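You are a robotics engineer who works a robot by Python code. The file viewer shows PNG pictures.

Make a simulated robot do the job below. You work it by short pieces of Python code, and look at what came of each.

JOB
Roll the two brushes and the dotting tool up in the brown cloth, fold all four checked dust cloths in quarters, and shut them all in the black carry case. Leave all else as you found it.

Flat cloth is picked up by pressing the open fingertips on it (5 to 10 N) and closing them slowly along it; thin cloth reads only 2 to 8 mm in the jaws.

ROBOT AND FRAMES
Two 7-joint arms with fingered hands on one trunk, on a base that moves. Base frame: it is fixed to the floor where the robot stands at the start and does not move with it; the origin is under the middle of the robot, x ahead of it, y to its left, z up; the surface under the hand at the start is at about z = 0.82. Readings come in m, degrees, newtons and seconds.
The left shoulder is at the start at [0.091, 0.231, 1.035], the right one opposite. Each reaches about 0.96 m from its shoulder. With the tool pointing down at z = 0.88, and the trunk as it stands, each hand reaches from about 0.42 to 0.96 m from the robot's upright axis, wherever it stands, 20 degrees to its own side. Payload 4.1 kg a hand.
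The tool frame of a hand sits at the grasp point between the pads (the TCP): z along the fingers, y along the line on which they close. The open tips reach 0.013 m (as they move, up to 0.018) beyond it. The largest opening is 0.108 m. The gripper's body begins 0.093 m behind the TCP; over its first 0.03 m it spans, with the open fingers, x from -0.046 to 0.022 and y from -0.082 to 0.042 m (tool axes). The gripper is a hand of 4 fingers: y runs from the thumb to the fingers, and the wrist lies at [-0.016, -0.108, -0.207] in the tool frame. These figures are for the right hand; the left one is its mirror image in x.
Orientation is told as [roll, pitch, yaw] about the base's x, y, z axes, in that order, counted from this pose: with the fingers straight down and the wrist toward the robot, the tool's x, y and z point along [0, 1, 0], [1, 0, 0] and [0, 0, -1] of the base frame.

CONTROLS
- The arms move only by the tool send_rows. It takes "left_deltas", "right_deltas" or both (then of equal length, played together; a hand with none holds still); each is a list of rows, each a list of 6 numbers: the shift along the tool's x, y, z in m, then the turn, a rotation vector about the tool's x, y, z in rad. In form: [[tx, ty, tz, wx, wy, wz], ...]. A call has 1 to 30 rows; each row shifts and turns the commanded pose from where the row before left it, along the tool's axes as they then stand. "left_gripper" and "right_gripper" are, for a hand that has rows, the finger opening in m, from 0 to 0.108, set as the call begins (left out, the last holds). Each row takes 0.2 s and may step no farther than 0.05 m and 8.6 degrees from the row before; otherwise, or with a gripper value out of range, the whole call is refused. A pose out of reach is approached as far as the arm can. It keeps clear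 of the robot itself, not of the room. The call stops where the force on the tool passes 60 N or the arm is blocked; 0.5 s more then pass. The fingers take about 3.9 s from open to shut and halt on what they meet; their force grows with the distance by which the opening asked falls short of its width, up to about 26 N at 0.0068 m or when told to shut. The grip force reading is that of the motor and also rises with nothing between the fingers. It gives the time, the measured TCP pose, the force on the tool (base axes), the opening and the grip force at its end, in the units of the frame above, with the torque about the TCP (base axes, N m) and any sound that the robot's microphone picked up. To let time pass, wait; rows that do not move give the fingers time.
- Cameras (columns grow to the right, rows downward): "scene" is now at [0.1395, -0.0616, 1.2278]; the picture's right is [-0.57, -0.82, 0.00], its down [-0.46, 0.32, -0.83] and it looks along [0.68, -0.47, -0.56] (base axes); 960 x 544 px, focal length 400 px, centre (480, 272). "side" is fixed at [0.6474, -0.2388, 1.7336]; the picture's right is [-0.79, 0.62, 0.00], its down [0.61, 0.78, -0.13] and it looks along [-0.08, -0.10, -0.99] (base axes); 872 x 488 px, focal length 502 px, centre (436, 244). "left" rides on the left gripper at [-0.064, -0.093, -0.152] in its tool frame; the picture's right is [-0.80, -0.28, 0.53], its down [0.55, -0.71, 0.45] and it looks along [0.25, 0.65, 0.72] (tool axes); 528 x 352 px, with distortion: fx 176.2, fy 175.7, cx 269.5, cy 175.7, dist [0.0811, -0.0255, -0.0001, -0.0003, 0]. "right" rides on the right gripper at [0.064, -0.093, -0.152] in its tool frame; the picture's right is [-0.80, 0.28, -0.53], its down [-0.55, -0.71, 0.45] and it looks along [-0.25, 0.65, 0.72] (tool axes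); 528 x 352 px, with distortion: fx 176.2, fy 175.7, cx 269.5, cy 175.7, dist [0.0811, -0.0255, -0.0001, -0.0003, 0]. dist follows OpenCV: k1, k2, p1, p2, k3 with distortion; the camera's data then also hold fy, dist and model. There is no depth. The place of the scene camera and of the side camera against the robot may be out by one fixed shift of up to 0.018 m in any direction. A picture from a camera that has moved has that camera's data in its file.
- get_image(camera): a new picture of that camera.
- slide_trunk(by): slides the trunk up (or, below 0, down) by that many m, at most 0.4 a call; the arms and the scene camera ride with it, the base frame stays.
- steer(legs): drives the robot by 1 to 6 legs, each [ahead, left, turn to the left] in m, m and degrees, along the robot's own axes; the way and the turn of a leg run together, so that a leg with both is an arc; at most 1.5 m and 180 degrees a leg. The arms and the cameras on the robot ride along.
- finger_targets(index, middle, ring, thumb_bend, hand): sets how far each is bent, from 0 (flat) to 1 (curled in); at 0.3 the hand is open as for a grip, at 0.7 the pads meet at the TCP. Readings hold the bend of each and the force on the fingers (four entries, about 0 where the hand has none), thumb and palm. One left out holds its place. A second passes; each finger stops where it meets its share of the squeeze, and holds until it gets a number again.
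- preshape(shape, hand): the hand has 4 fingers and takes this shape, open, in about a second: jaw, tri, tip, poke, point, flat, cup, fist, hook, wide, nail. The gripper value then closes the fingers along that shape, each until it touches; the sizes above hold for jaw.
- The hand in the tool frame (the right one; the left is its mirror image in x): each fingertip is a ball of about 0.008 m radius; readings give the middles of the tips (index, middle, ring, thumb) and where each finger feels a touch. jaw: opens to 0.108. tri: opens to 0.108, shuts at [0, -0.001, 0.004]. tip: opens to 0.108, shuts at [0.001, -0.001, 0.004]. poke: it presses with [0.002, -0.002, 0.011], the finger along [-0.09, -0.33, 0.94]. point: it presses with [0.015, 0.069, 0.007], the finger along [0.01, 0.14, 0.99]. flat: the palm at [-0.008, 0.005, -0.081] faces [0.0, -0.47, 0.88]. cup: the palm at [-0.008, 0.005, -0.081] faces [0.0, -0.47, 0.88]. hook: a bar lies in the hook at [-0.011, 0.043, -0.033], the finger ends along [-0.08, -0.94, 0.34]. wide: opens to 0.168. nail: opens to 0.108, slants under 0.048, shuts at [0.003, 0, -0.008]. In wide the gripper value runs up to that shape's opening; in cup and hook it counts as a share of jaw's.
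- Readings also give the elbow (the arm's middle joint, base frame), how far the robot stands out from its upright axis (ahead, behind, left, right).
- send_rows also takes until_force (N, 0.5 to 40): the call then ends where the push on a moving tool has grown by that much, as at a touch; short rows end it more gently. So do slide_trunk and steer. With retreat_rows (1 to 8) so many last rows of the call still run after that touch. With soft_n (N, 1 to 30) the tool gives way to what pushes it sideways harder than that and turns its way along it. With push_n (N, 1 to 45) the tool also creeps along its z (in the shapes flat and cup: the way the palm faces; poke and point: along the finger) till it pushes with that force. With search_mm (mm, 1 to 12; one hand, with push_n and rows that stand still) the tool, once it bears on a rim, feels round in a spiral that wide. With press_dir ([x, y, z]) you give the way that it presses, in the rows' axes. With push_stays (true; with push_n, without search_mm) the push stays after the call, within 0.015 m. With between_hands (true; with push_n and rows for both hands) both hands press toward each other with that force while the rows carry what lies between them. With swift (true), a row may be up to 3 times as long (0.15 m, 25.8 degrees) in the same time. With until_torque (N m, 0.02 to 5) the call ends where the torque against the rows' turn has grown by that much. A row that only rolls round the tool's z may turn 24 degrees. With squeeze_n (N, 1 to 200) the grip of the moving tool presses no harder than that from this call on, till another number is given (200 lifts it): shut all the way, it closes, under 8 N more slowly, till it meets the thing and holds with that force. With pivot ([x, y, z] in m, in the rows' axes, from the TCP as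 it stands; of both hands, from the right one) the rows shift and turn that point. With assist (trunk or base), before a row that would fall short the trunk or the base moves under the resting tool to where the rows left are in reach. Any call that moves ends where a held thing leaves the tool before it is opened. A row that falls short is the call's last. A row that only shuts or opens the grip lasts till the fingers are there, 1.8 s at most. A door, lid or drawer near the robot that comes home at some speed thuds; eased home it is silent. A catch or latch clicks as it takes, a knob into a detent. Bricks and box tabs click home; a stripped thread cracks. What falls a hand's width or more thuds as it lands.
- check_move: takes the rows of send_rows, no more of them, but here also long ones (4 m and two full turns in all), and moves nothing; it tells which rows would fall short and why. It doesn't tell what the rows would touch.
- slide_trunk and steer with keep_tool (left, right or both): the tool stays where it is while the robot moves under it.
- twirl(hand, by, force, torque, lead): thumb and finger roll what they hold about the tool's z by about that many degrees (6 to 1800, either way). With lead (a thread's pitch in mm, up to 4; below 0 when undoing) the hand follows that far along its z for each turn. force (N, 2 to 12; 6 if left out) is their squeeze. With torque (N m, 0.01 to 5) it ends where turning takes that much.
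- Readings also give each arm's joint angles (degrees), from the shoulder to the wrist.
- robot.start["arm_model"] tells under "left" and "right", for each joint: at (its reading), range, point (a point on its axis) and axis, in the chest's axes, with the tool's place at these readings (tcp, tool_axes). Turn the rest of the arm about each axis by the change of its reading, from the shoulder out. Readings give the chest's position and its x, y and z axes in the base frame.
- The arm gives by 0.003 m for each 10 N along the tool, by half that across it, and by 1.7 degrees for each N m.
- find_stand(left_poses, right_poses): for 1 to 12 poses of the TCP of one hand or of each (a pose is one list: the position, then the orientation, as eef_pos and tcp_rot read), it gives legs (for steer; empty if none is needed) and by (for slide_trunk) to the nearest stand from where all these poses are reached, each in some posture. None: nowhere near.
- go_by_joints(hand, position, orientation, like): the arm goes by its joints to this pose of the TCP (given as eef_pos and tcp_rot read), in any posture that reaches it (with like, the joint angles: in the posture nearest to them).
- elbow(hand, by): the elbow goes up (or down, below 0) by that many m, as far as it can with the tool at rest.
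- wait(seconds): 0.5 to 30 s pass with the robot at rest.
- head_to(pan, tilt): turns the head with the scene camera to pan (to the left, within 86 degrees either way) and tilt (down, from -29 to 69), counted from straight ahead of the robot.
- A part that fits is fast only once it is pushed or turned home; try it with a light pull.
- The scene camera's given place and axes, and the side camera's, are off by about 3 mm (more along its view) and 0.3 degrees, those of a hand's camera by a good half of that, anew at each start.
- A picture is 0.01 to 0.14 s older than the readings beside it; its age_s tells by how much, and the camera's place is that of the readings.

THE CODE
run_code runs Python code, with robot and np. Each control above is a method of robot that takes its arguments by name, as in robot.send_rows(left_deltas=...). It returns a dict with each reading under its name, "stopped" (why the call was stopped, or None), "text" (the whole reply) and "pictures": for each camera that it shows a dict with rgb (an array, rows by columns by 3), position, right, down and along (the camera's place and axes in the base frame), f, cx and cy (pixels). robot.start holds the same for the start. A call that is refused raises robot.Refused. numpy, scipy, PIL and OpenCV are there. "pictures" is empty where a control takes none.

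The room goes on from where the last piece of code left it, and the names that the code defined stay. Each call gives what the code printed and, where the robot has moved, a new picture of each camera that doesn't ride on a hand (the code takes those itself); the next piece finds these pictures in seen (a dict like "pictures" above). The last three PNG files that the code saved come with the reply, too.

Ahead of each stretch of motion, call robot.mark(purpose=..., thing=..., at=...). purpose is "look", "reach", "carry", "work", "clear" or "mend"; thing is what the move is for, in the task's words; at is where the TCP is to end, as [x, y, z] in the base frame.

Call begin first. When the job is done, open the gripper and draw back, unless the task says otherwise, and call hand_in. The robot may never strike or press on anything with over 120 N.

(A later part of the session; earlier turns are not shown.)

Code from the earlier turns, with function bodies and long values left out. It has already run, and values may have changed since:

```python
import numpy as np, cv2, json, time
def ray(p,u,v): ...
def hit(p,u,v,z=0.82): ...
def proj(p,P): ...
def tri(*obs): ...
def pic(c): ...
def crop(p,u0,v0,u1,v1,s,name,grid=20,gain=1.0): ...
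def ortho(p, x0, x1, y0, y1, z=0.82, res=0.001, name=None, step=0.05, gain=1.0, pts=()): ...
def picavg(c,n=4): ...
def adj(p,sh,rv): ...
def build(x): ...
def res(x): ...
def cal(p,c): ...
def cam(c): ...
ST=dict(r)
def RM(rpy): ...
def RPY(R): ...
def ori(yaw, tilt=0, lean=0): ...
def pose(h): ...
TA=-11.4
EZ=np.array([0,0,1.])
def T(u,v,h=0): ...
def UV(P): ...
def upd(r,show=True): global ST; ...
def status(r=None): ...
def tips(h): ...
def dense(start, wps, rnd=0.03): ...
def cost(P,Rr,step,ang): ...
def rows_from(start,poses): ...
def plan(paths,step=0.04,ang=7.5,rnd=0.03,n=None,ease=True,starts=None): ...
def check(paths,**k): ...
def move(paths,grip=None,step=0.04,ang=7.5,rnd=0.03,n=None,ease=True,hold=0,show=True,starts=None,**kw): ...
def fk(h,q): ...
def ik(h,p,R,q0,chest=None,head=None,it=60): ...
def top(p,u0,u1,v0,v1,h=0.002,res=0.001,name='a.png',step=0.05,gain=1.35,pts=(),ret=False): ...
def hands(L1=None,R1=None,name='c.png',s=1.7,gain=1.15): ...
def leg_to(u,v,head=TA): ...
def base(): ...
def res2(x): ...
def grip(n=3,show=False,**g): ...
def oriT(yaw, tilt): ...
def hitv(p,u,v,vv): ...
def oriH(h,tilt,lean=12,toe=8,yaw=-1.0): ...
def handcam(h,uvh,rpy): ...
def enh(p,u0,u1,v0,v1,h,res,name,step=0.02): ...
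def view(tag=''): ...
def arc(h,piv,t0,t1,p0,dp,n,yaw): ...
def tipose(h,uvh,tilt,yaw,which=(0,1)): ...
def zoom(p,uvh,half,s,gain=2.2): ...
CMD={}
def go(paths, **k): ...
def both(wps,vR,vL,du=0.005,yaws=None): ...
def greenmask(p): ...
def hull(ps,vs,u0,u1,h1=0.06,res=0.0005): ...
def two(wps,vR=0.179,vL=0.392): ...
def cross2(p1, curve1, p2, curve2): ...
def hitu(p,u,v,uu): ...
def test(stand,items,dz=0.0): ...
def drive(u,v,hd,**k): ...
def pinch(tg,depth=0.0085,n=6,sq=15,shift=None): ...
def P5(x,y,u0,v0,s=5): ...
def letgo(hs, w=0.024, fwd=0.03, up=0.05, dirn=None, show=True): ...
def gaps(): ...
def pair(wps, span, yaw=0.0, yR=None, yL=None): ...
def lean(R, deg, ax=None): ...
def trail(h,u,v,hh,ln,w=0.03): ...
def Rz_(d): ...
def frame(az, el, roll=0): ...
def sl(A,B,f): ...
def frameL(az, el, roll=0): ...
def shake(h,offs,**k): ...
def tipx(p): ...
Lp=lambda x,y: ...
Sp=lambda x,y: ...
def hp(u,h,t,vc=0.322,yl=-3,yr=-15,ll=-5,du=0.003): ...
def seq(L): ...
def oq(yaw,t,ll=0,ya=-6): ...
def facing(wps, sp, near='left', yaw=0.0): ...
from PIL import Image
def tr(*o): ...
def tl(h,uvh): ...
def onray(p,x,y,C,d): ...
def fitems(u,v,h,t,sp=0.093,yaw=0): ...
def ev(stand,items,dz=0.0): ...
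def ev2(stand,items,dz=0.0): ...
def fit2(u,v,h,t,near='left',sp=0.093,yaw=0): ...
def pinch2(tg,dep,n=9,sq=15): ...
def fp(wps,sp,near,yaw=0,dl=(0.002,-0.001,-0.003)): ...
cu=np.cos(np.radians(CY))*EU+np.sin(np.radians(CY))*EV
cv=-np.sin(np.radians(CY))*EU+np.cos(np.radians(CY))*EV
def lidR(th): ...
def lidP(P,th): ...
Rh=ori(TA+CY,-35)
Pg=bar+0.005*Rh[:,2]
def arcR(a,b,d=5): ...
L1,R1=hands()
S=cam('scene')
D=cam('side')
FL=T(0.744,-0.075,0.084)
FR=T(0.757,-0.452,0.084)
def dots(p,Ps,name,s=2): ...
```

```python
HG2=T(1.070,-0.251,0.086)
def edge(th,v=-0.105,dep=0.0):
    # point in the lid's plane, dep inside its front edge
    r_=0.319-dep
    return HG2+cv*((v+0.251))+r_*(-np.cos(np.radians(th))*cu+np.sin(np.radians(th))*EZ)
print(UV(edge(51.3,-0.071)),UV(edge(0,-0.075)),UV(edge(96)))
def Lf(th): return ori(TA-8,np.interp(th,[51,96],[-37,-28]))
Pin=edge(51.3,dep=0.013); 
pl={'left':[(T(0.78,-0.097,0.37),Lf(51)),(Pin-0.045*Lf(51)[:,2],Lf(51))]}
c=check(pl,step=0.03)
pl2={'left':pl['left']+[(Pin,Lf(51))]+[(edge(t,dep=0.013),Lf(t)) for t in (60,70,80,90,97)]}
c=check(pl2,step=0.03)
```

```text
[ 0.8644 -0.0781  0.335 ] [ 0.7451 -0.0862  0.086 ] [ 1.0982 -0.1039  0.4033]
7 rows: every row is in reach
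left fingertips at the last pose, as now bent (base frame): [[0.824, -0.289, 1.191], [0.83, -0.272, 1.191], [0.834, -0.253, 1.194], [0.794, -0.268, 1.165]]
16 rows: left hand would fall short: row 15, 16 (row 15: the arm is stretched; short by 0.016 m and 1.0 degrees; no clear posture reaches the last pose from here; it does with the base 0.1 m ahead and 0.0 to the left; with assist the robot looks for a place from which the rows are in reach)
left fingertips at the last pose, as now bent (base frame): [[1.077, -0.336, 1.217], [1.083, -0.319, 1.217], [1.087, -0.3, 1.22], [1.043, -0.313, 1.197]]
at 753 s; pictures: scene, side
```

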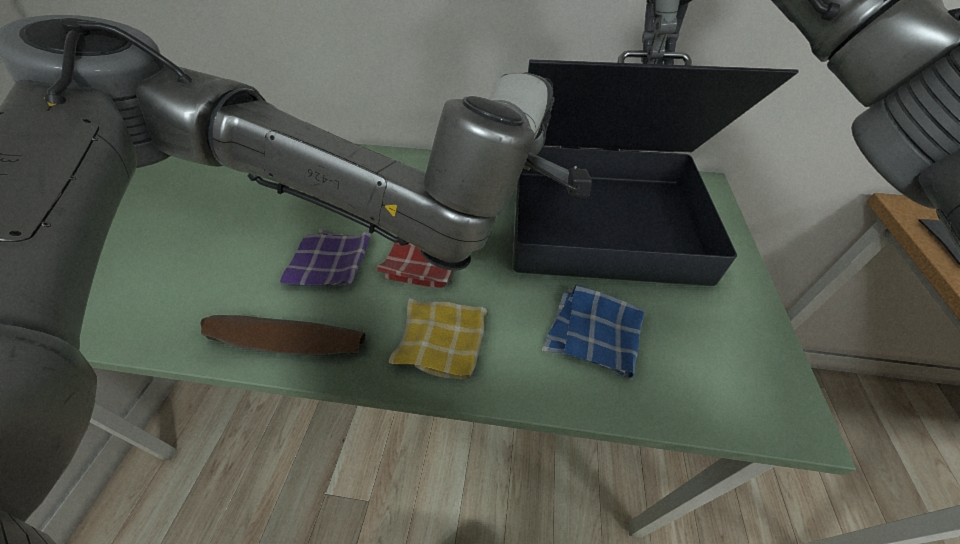

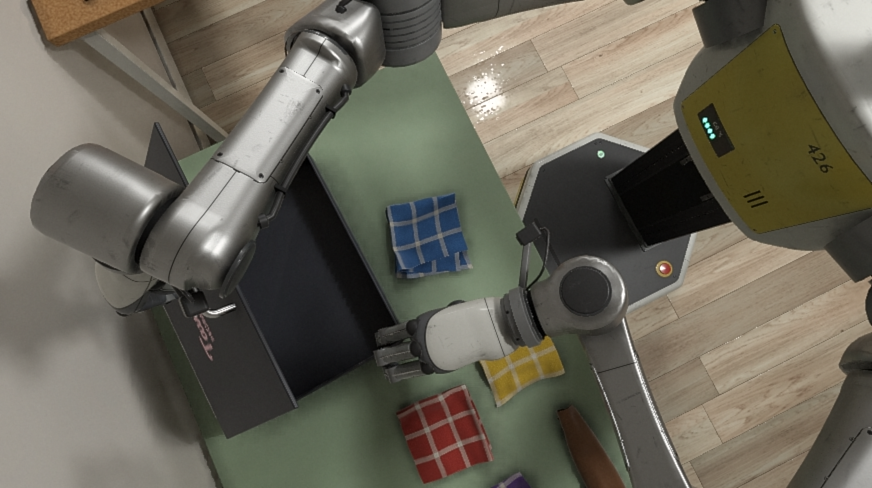

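```python
for yw,t1,vv in [(-8,-35,-0.097),(-12,-35,-0.097),(-12,-38,-0.097),(-8,-40,-0.097)]:
    def Lf(th): return ori(TA+yw,np.interp(th,[51,96],[-37,t1]))
    Pin=edge(51.3,vv,0.013)
    pl2={'left':[(T(0.78,-0.097,0.37),Lf(51)),(Pin-0.045*Lf(51)[:,2],Lf(51)),(Pin,Lf(51))]+[(edge(t,vv,0.013),Lf(t)) for t in (60,70,80,90,98)]}
    print(yw,t1); c=check(pl2,step=0.03)
    test((0.099,-0.094,-0.5),[('left',tuple(UV(edge(98,vv,0.013)).round(3)),Lf(98))])
```

```text
-8 -35
16 rows: left hand would fall short: row 16 (row 16: the arm is stretched; short by 0.012 m and 0.0 degrees; no clear posture reaches the last pose from here; it does with the base 0.1 m ahead and 0.0 to the left; with assist the robot looks for a place from which the rows are in reach)
left fingertips at the last pose, as now bent (base frame): [[1.082, -0.328, 1.219], [1.088, -0.311, 1.219], [1.092, -0.292, 1.222], [1.051, -0.307, 1.194]]
   l (np.float64(1.107), np.float64(-0.096), np.float64(0.389)) [104, 12, -122, 26, 84, -20, 62] err 0.018 margin 24 elbow [0.56 0.03 0.43]
-12 -35
16 rows: left hand would fall short: row 16 (row 16: the arm is stretched; short by 0.011 m and 0.0 degrees; no clear posture reaches the last pose from here; it does with the base 0.1 m ahead and 0.0 to the left; with assist the robot looks for a place from which the rows are in reach)
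left fingertips at the last pose, as now bent (base frame): [[1.081, -0.329, 1.219], [1.088, -0.313, 1.219], [1.094, -0.295, 1.222], [1.052, -0.306, 1.195]]
   l (np.float64(1.107), np.float64(-0.096), np.float64(0.389)) [103, 14, -115, 27, 84, -18, 54] err 0.017 margin 25 elbow [0.56 0.04 0.44]
-12 -38
16 rows: left hand would fall short: row 16 (row 16: the arm is stretched; short by 0.008 m and 0.0 degrees; the last pose is in reach with the trunk moved by 0.1 m; with assist the robot looks for a place from which the rows are in reach)
left fingertips at the last pose, as now bent (base frame): [[1.081, -0.329, 1.22], [1.088, -0.313, 1.22], [1.093, -0.294, 1.223], [1.052, -0.306, 1.194]]
   l (np.float64(1.107), np.float64(-0.096), np.float64(0.389)) [102, 11, -114, 20, 83, -16, 53] err 0.004 margin 18 elbow [0.57 0.05 0.44]
-8 -40
16 rows: left hand would fall short: row 16 (row 16: the arm is stretched; short by 0.005 m and 0.0 degrees; the last pose is in reach with the trunk moved by 0.05 m; with assist the robot looks for a place from which the rows are in reach)
left fingertips at the last pose, as now bent (base frame): [[1.082, -0.328, 1.22], [1.088, -0.311, 1.22], [1.091, -0.292, 1.223], [1.052, -0.307, 1.193]]
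   l (np.float64(1.107), np.float64(-0.096), np.float64(0.389)) [100, 10, -110, 19, 66, -19, 66] err 0.001 margin 17 elbow [0.57 0.05 0.43]
at 753 s; pictures: scene, side
```

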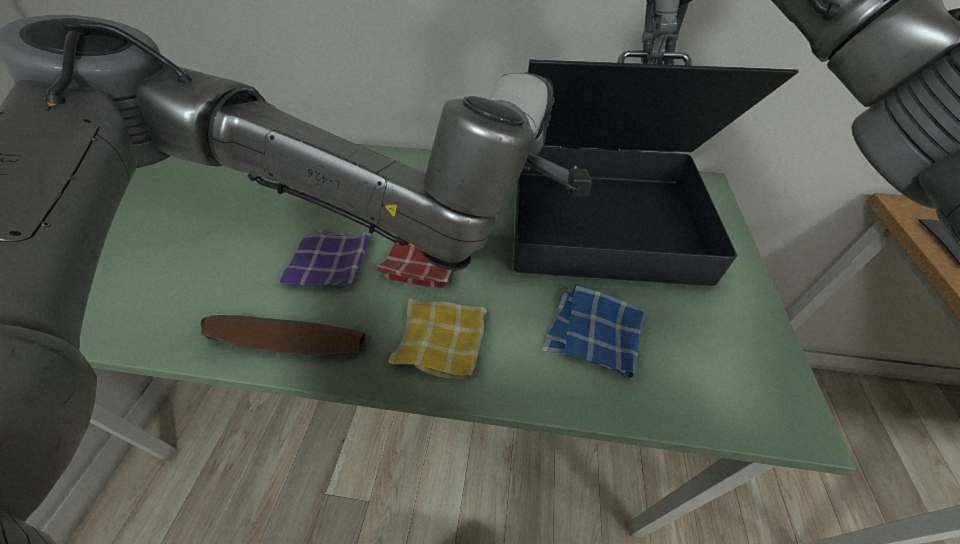

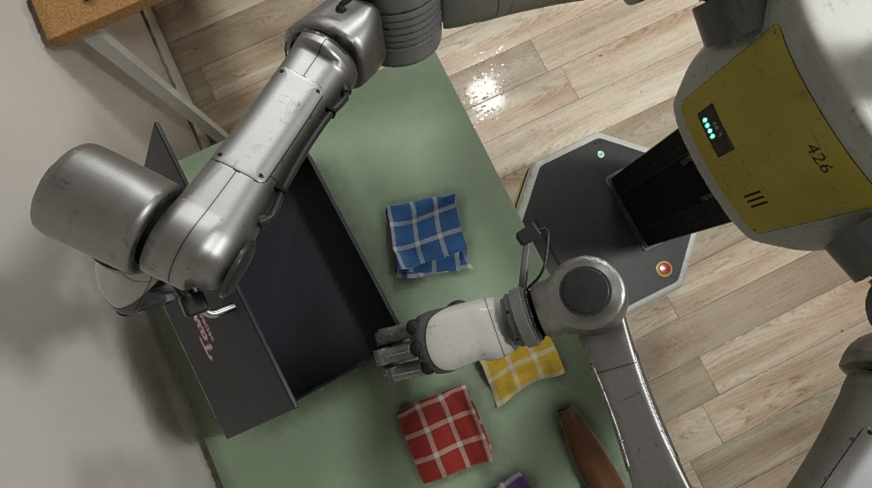

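```python
vv=-0.097
def Lf(th): return ori(TA-10,np.interp(th,[51,96],[-37,-35]))
Pin=edge(51.3,vv,0.017)
robot.mark(purpose='reach',thing='lid of the black carry case (front edge)',at=Pin.tolist())
r=go({'left':[(T(0.78,-0.097,0.37),Lf(51)),(Pin-0.04*Lf(51)[:,2],Lf(51))]},step=0.03)
L1,R1=hands()
dots(L1,[edge(51.3,v_) for v_ in (-0.065,-0.097,-0.15,-0.2)],'a.png')
```

```text
t 754.4 stopped: None
  l uvh [ 0.8526 -0.0982  0.3531] rpy [0.2, -36.7, -21.5] F [-1.5, -1.0, 2.3] w 0.0295 g 0.0 ff [0.0, 0.0, 0.1, 0.1, 0.1, 0.0]
  r uvh [ 0.9092 -0.2558  0.3198] rpy [-0.1, 15.1, -9.7] F [-2.5, 3.3, -1.5] w 0.0 g 20.4 ff [1.5, 0.0, 0.4, 0.0, 0.0, 0.0]
  > left joints allow a turn about the tool's z of: [200.0, -70.0]
at 754 s; pictures: scene, side, c.png, a.png
```

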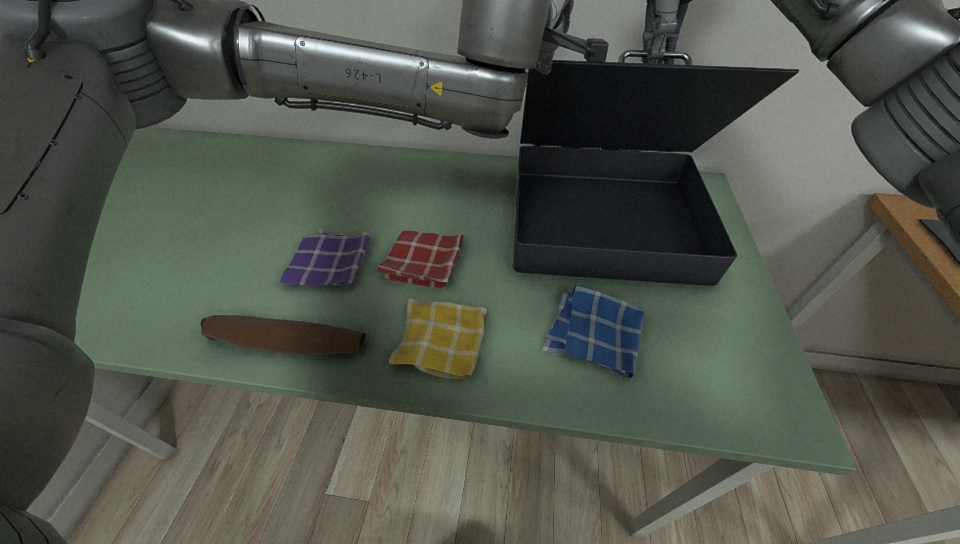

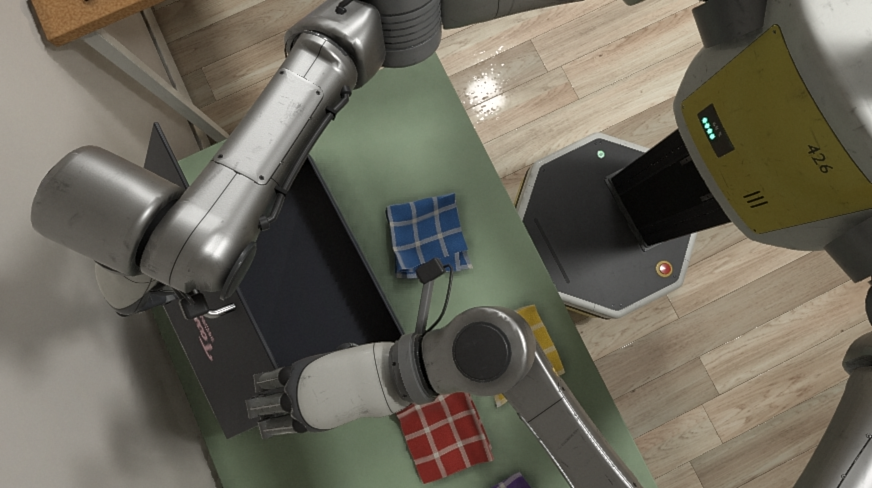

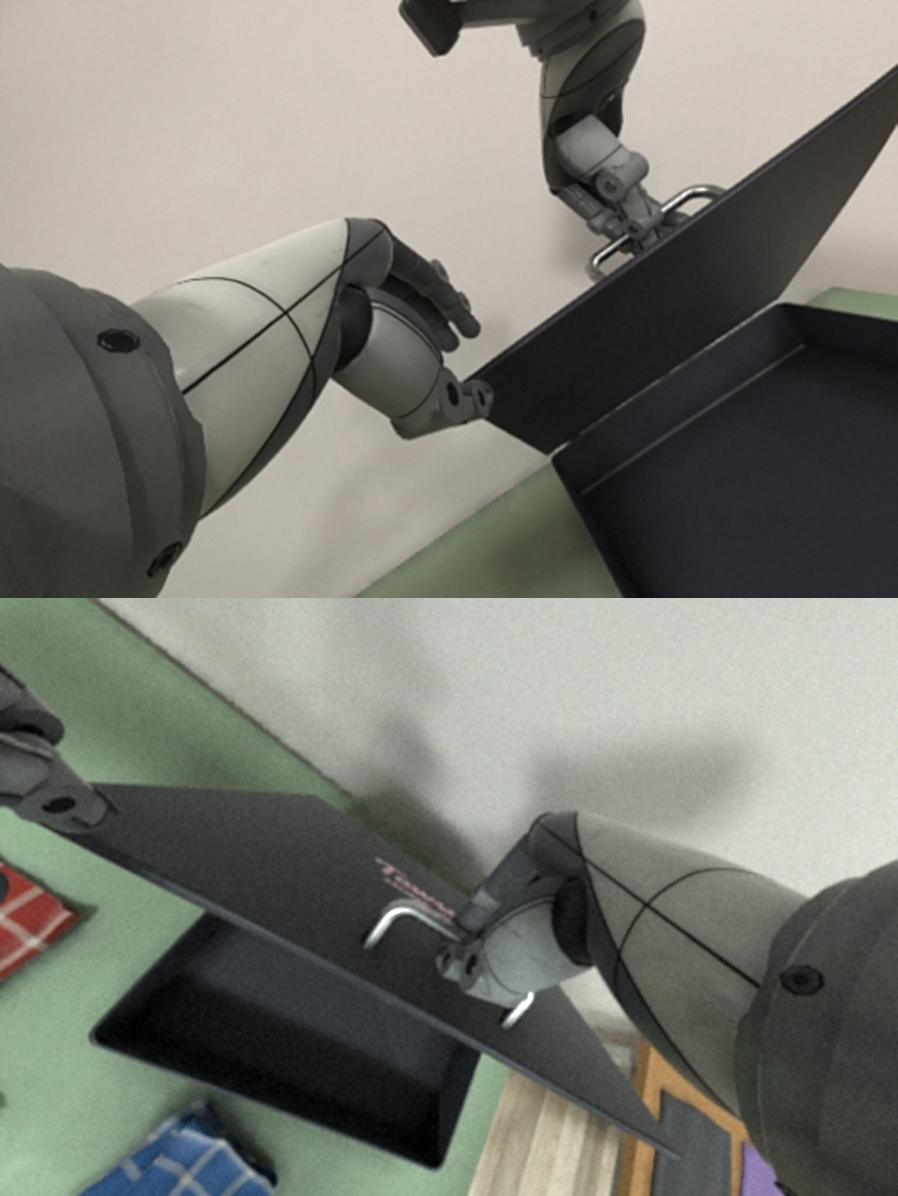

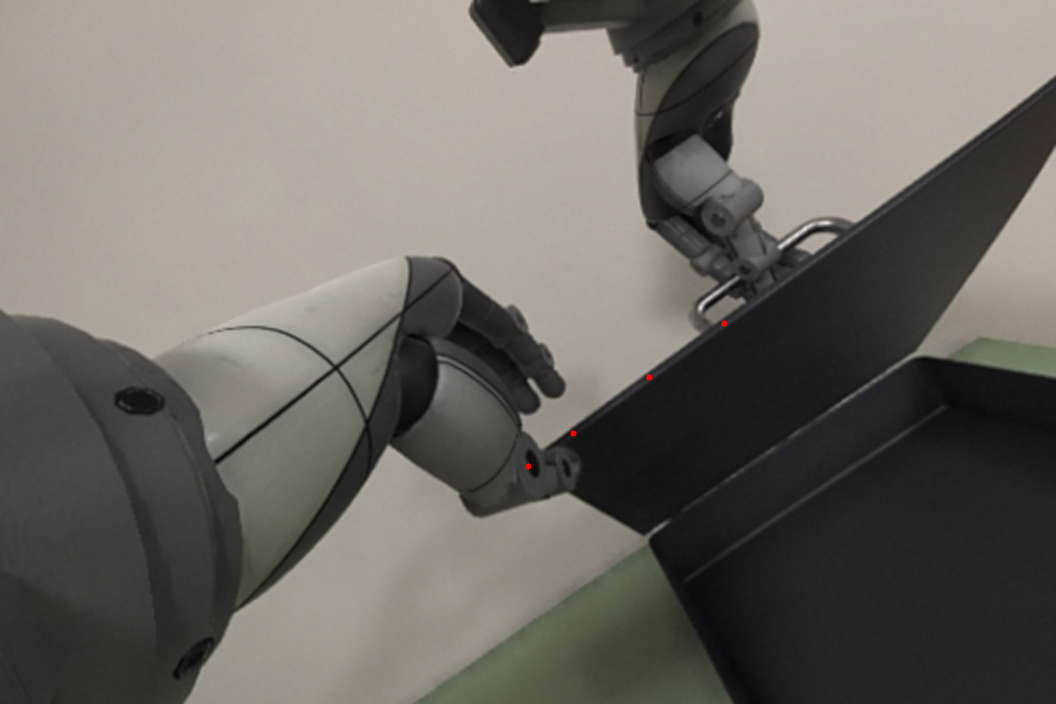

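```python
r=go({'left':[(edge(51.8,vv,0.017),Lf(51)),(edge(52.7,vv,0.017),Lf(51))]},step=0.012,rnd=0.008,grip={'left':0.019})
print(ST['left_touch'],ST['left_fingertips'])
L1,R1=hands()
```

```text
t 756.7 stopped: None
  l uvh [ 0.8814 -0.1034  0.3256] rpy [0.3, -36.9, -21.5] F [-0.4, 1.3, 0.4] w 0.0186 g 0.0 ff [0.0, 0.1, 0.1, 0.0, 0.1, 0.1]
  r uvh [ 0.9093 -0.2559  0.3197] rpy [-0.1, 15.1, -9.7] F [-1.9, 2.9, -2.0] w 0.0 g 19.5 ff [0.1, 0.0, 0.3, 0.0, 0.0, 0.0]
  > left joints allow a turn about the tool's z of: [190.0, -70.0]
[None, None, None, [-0.0037, -0.0163, 0.014]] [[-0.0096, 0.0175, 0.0053], [0.0099, 0.0163, 0.0042], [0.0273, 0.0173, 0.0006], [0.0009, -0.0175, 0.003]]
at 757 s; pictures: scene, side, c.png
```

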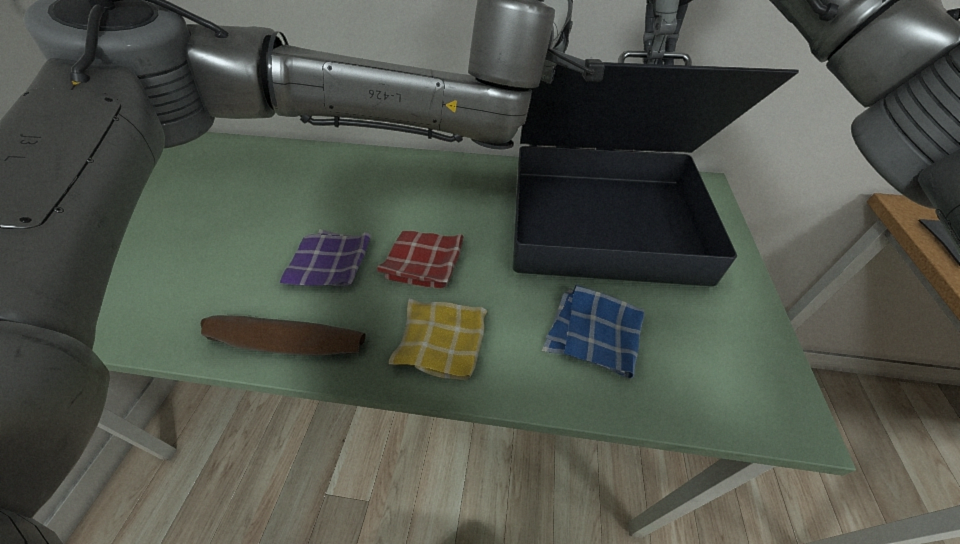

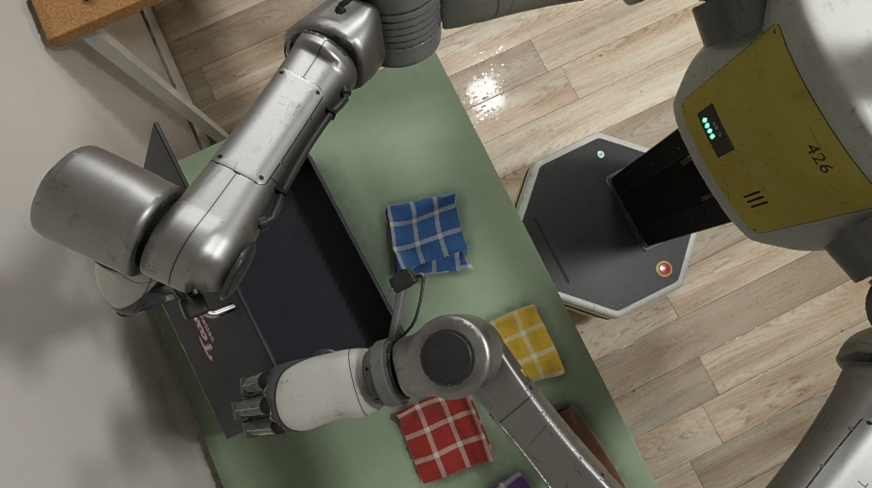

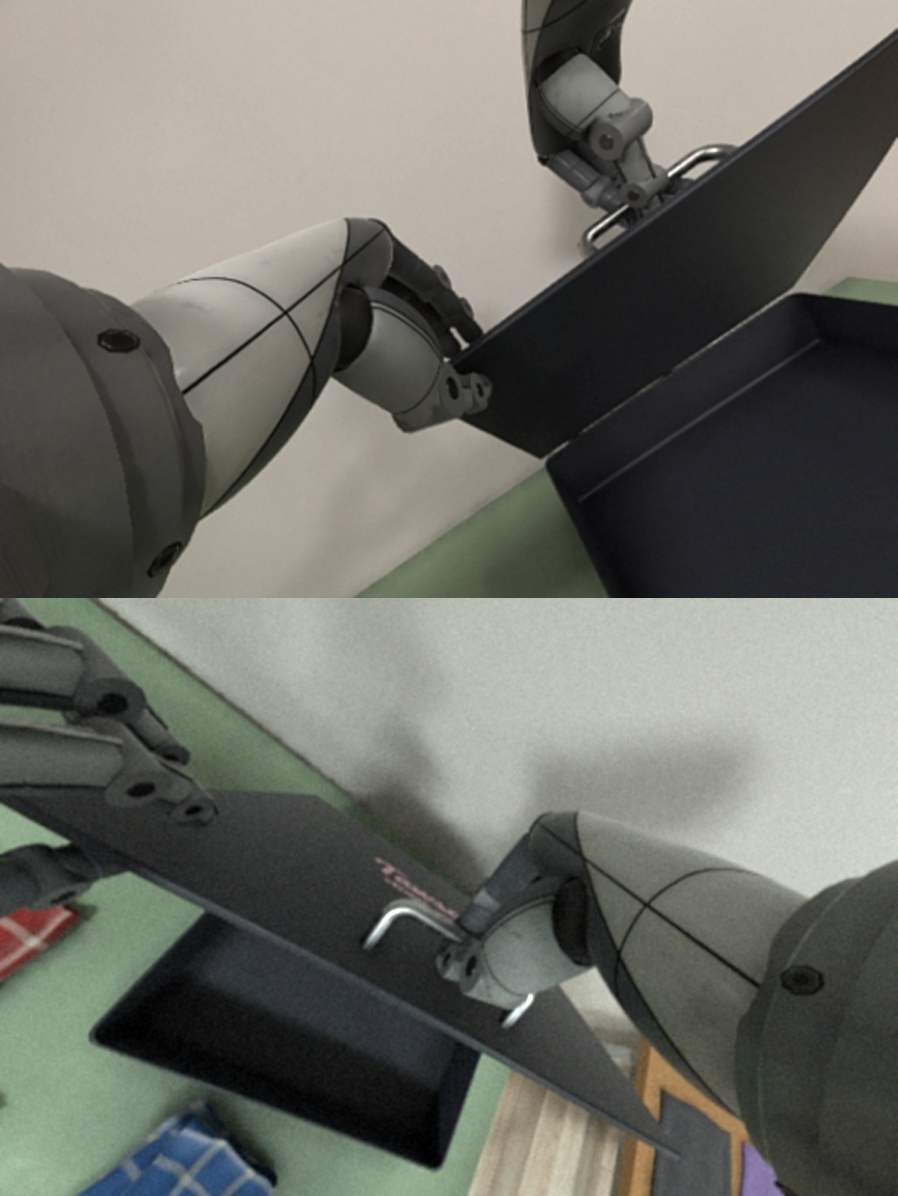

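```python
pr,Rr=CMD['right']
p3={'right':[(pr-0.05*Rr[:,2]-0.004*Rr[:,1],Rr),(T(0.87,-0.275,0.42),ori(TA+8,0)),(T(0.73,-0.29,0.38),ori(TA+30,-8))]}
c=check(p3,step=0.035)
if 'every row' in c['text']:
    robot.mark(purpose='clear',thing='handle of the black carry case',at=T(0.73,-0.29,0.38).tolist())
    r=grip(n=6,right=0.03,show=True)
    r=go({'right':[(pr-0.03*Rr[:,2],Rr)]},step=0.015,ease=False,show=False)
    r=go(p3,step=0.035)
    print(ST['left_touch'])
    L1,R1=hands()
```

```text
9 rows: every row is in reach
right fingertips at the last pose, as now bent (base frame): [[0.663, -0.426, 1.197], [0.661, -0.441, 1.198], [0.67, -0.455, 1.201], [0.654, -0.429, 1.198]]
t 759.6 stopped: None
  l uvh [ 0.88   -0.1036  0.3238] rpy [0.2, -36.7, -21.5] F [-6.4, 1.8, -2.5] w 0.0189 g 0.1 ff [0.1, 0.0, 0.0, 0.1, 7.3, 0.1]
  r uvh [ 0.9107 -0.2557  0.3213] rpy [-0.1, 15.0, -9.7] F [2.5, 1.3, -0.4] w 0.0332 g 0.1 ff [0.0, 0.0, 0.0, 0.0, 5.8, 0.0]
  > right joints allow a turn about the tool's z of: [50.0, -40.0]
t 762.9 stopped: None
  l uvh [ 0.8814 -0.104   0.3254] rpy [0.3, -36.8, -21.5] F [-2.1, 0.8, 0.1] w 0.0192 g 0.1 ff [0.0, 0.0, 0.1, 0.1, 1.6, 0.1]
  r uvh [ 0.7306 -0.2893  0.3787] rpy [0.0, -8.1, 18.6] F [2.3, 0.6, -1.8] w 0.0307 g 0.1 ff [0.0, 0.0, 0.1, 0.1, 0.0, 0.0]
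  > right joints allow a turn about the tool's z of: [180.0, -190.0]
[None, None, None, [0.0016, -0.0109, 0.003]]
at 763 s; pictures: scene, side, c.png
```

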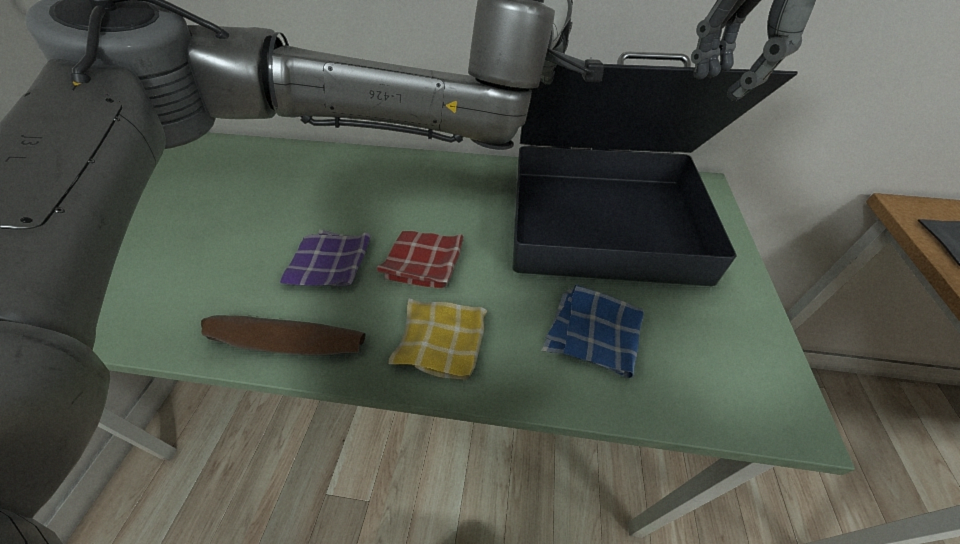

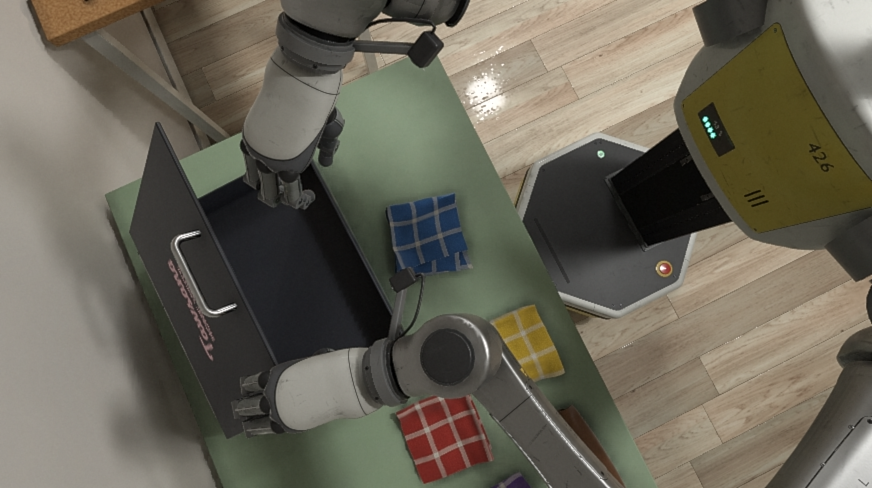

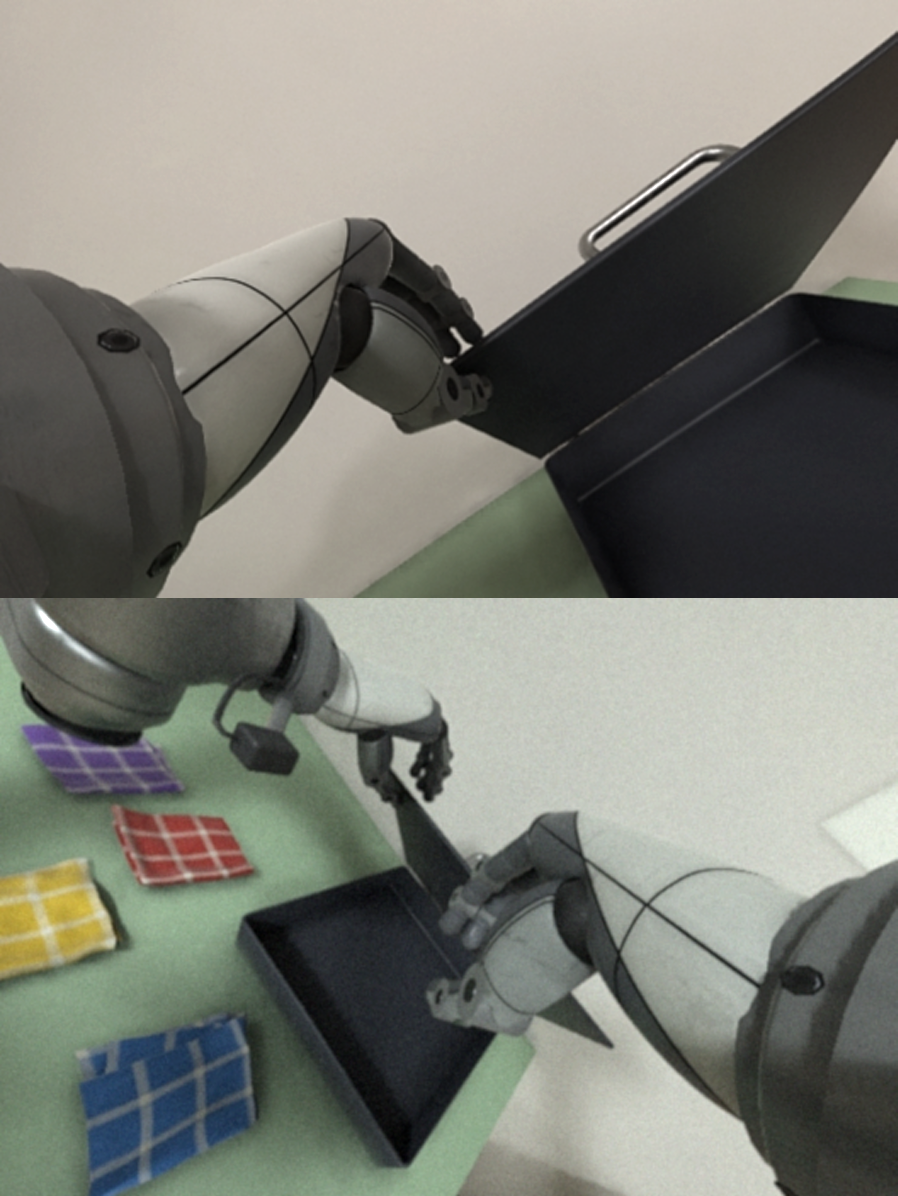

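```python
def arcL(a,b,d=5,dep=0.017):
    ts=list(np.arange(a,b,d if b>a else -d)[1:])+[b]
    return [(edge(t,vv,dep),Lf(t)) for t in ts]
p4={'left':arcL(52.7,88),'right':[(T(0.66,-0.27,0.28),ori(TA+65,-3)),(T(0.63,-0.23,0.17),ori(TA+90))]}
c=check(p4,step=0.02,rnd=0.01)
if 'every row' in c['text']:
    robot.mark(purpose='work',thing='lid of the black carry case',at=edge(96,vv,0.017).tolist())
    r=go(p4,step=0.02,rnd=0.01)
    print(ST['left_touch'])
    L1,R1=hands()
```

```text
14 rows: every row is in reach
left fingertips at the last pose, as now bent (base frame): [[1.027, -0.318, 1.215], [1.033, -0.3, 1.216], [1.037, -0.282, 1.219], [1.002, -0.297, 1.196]]
right fingertips at the last pose, as now bent (base frame): [[0.568, -0.326, 0.987], [0.585, -0.33, 0.987], [0.603, -0.332, 0.99], [0.568, -0.373, 0.988]]
t 766.8 stopped: None
  l uvh [ 1.0538 -0.0978  0.3871] rpy [0.1, -35.4, -21.5] F [-1.3, -0.7, 0.5] w 0.0195 g 0.1 ff [0.0, 0.0, 0.1, 0.1, 0.3, 0.1]
  r uvh [ 0.6301 -0.229   0.1692] rpy [-0.2, 0.1, 78.4] F [1.7, -1.5, -0.1] w 0.0307 g 0.2 ff [0.0, 0.0, 0.0, 0.0, 0.1, 0.0]
  > left joints allow a turn about the tool's z of: [20.0, -50.0]
  > right joints allow a turn about the tool's z of: [160.0, -170.0]
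[None, None, None, [0.0016, -0.0109, 0.003]]
at 767 s; pictures: scene, side, c.png
```

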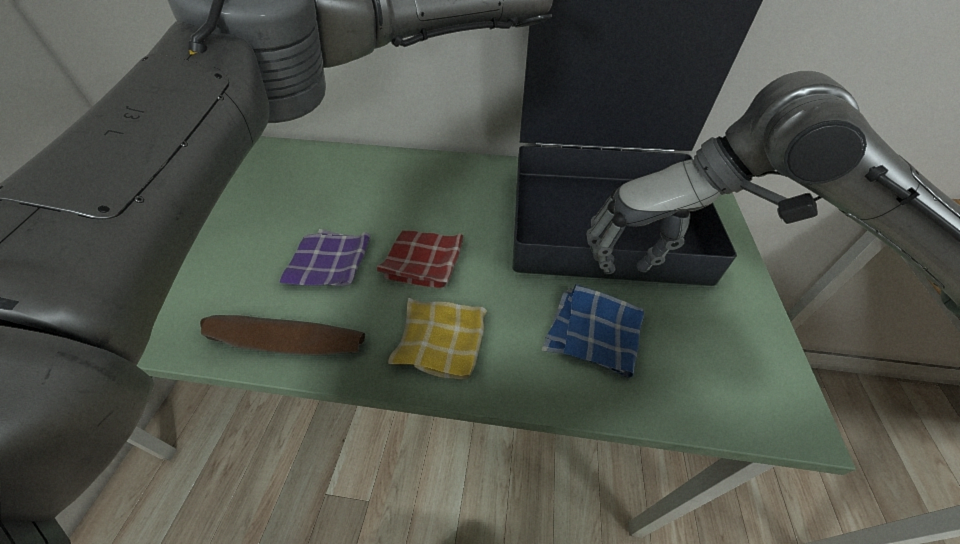

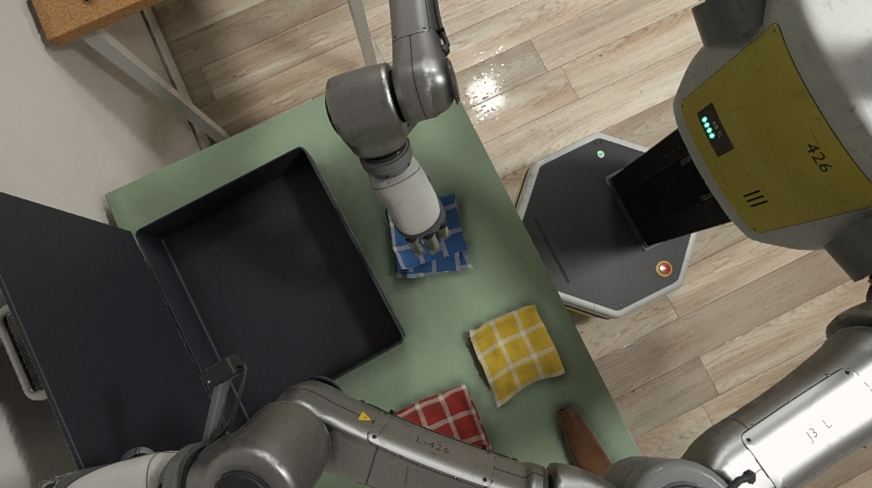

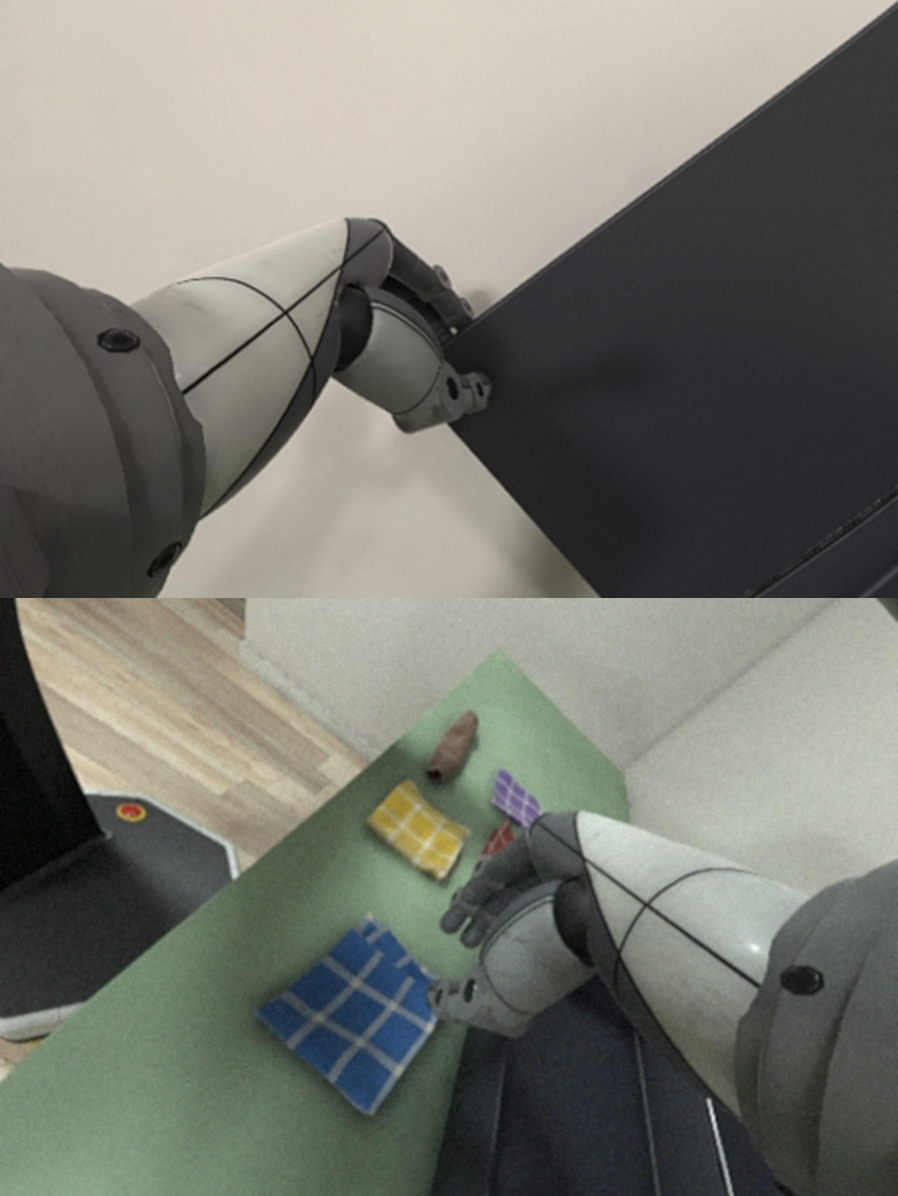

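```python
r=go({'left':arcL(88,96.5,d=2)},step=0.007,rnd=0.005,until_force=5)
print(ST['left_touch'],ST['left_finger forces'])
L1,R1=hands()
```

```text
t 769.4 stopped: None
  l uvh [ 1.0997 -0.0964  0.3852] rpy [0.0, -35.2, -21.5] F [1.2, 1.2, 0.6] w 0.0201 g 0.1 ff [0.0, 0.0, 0.0, 0.0, 0.1, 0.1]
  r uvh [ 0.6302 -0.229   0.1692] rpy [-0.2, 0.1, 78.4] F [4.3, 0.3, -2.7] w 0.0307 g 0.1 ff [0.1, 0.0, 0.1, 0.1, 0.0, 0.1]
  > left hand out of reach, approached as far as the arm can: row 8 (row 8: the arm is stretched; short by 0.003 m and 0.0 degrees)
  > left joints allow a turn about the tool's z of: [0.0, -10.0]
[None, None, None, [0.0016, -0.0109, 0.003]] [0.0, 0.0, 0.0, 0.0, 0.1, 0.1]
at 769 s; pictures: scene, side, c.png
```

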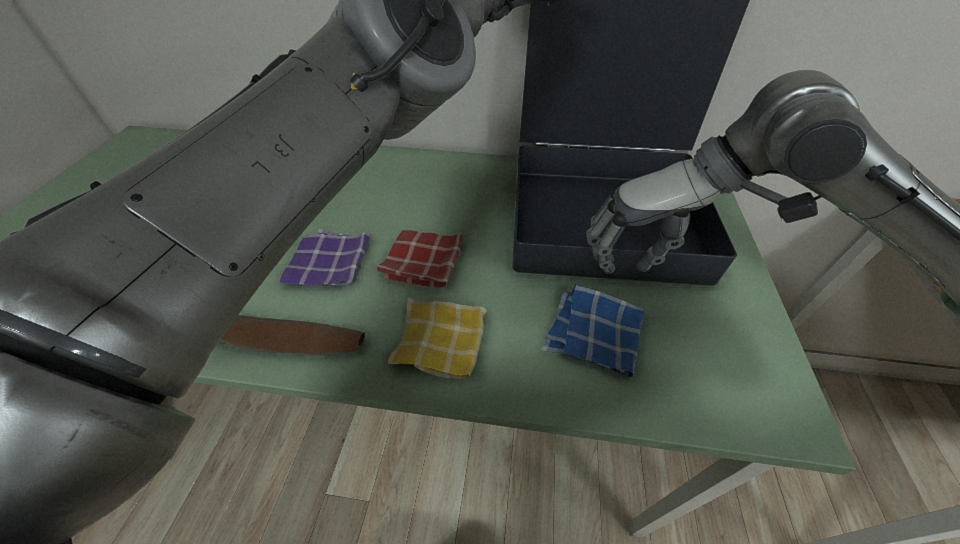

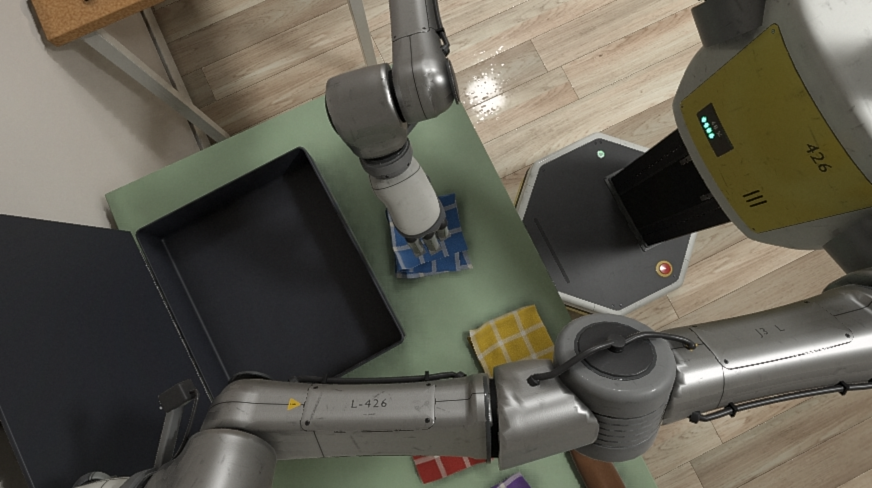

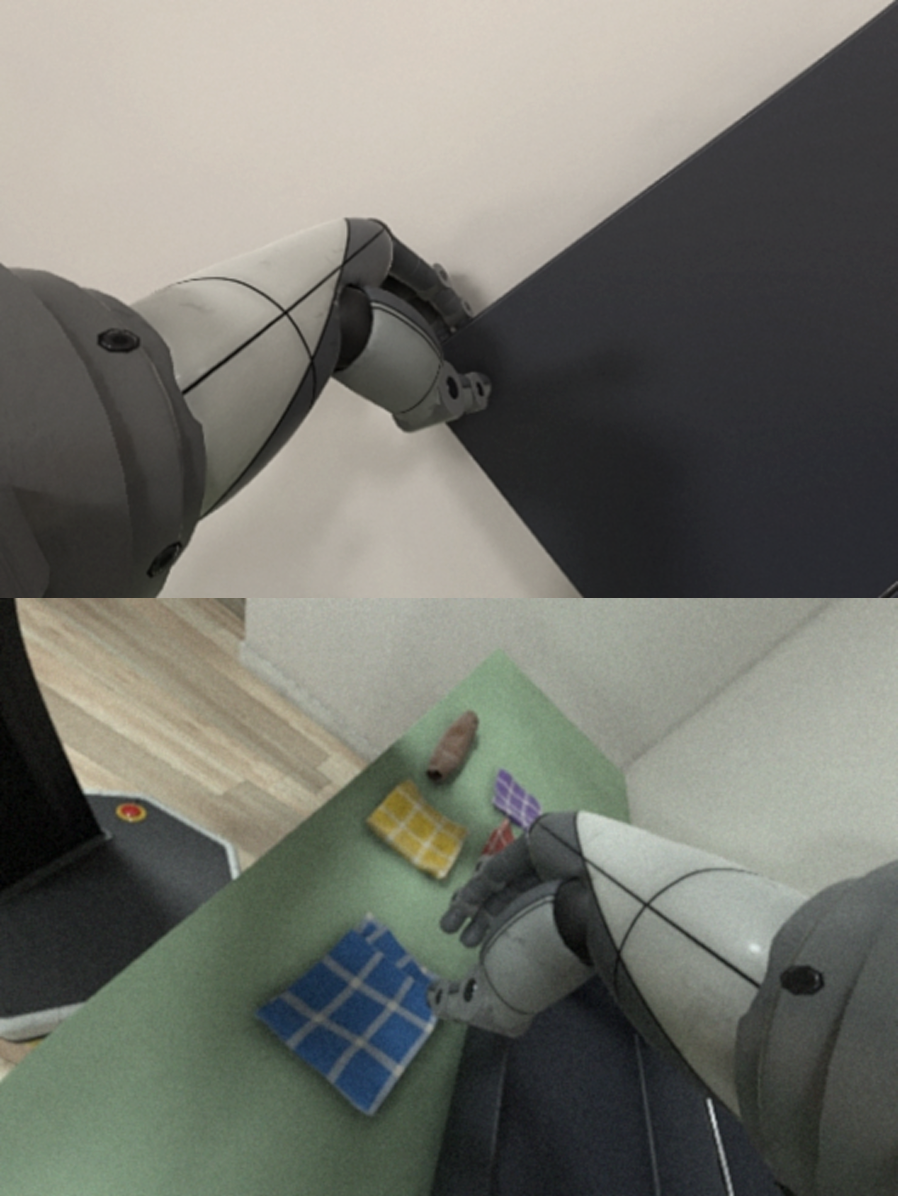

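```python
robot.mark(purpose='clear',thing='lid of the black carry case',at=T(1.0,-0.08,0.42).tolist())
r=grip(n=4,left=0.032,show=True)
print(ST['left_touch'])
L2=cam('left')
Image.fromarray(np.vstack([cv2.resize(q['rgb'],None,fx=1.7,fy=1.7) for q in (L1,L2)])).save('c.png')
p5={'left':[(T(1.094,-0.096,0.413),ori(TA-10,-42)),(T(1.04,-0.09,0.425),ori(TA-10,-38)),(T(0.9,-0.05,0.38),ori(TA-25,-25))]}
c=check(p5,step=0.012,rnd=0.01)
```

```text
t 771.0 stopped: None
  l uvh [ 1.0995 -0.0967  0.3849] rpy [0.1, -35.1, -21.5] F [1.5, 1.3, 0.7] w 0.0322 g 0.0 ff [0.1, 0.1, 0.0, 0.0, 0.1, 0.0]
  r uvh [ 0.6301 -0.229   0.1692] rpy [-0.2, 0.1, 78.4] F [3.4, -0.1, -2.0] w 0.0307 g 0.0 ff [0.0, 0.0, 0.0, 0.0, 0.0, 0.0]
  > left joints allow a turn about the tool's z of: [0.0, -10.0]
[None, None, None, [0.0016, -0.0109, 0.003]]
21 rows: every row is in reach
left fingertips at the last pose, as now bent (base frame): [[0.882, -0.245, 1.207], [0.894, -0.231, 1.207], [0.903, -0.215, 1.211], [0.854, -0.211, 1.188]]
at 771 s; pictures: scene, side, c.png
```

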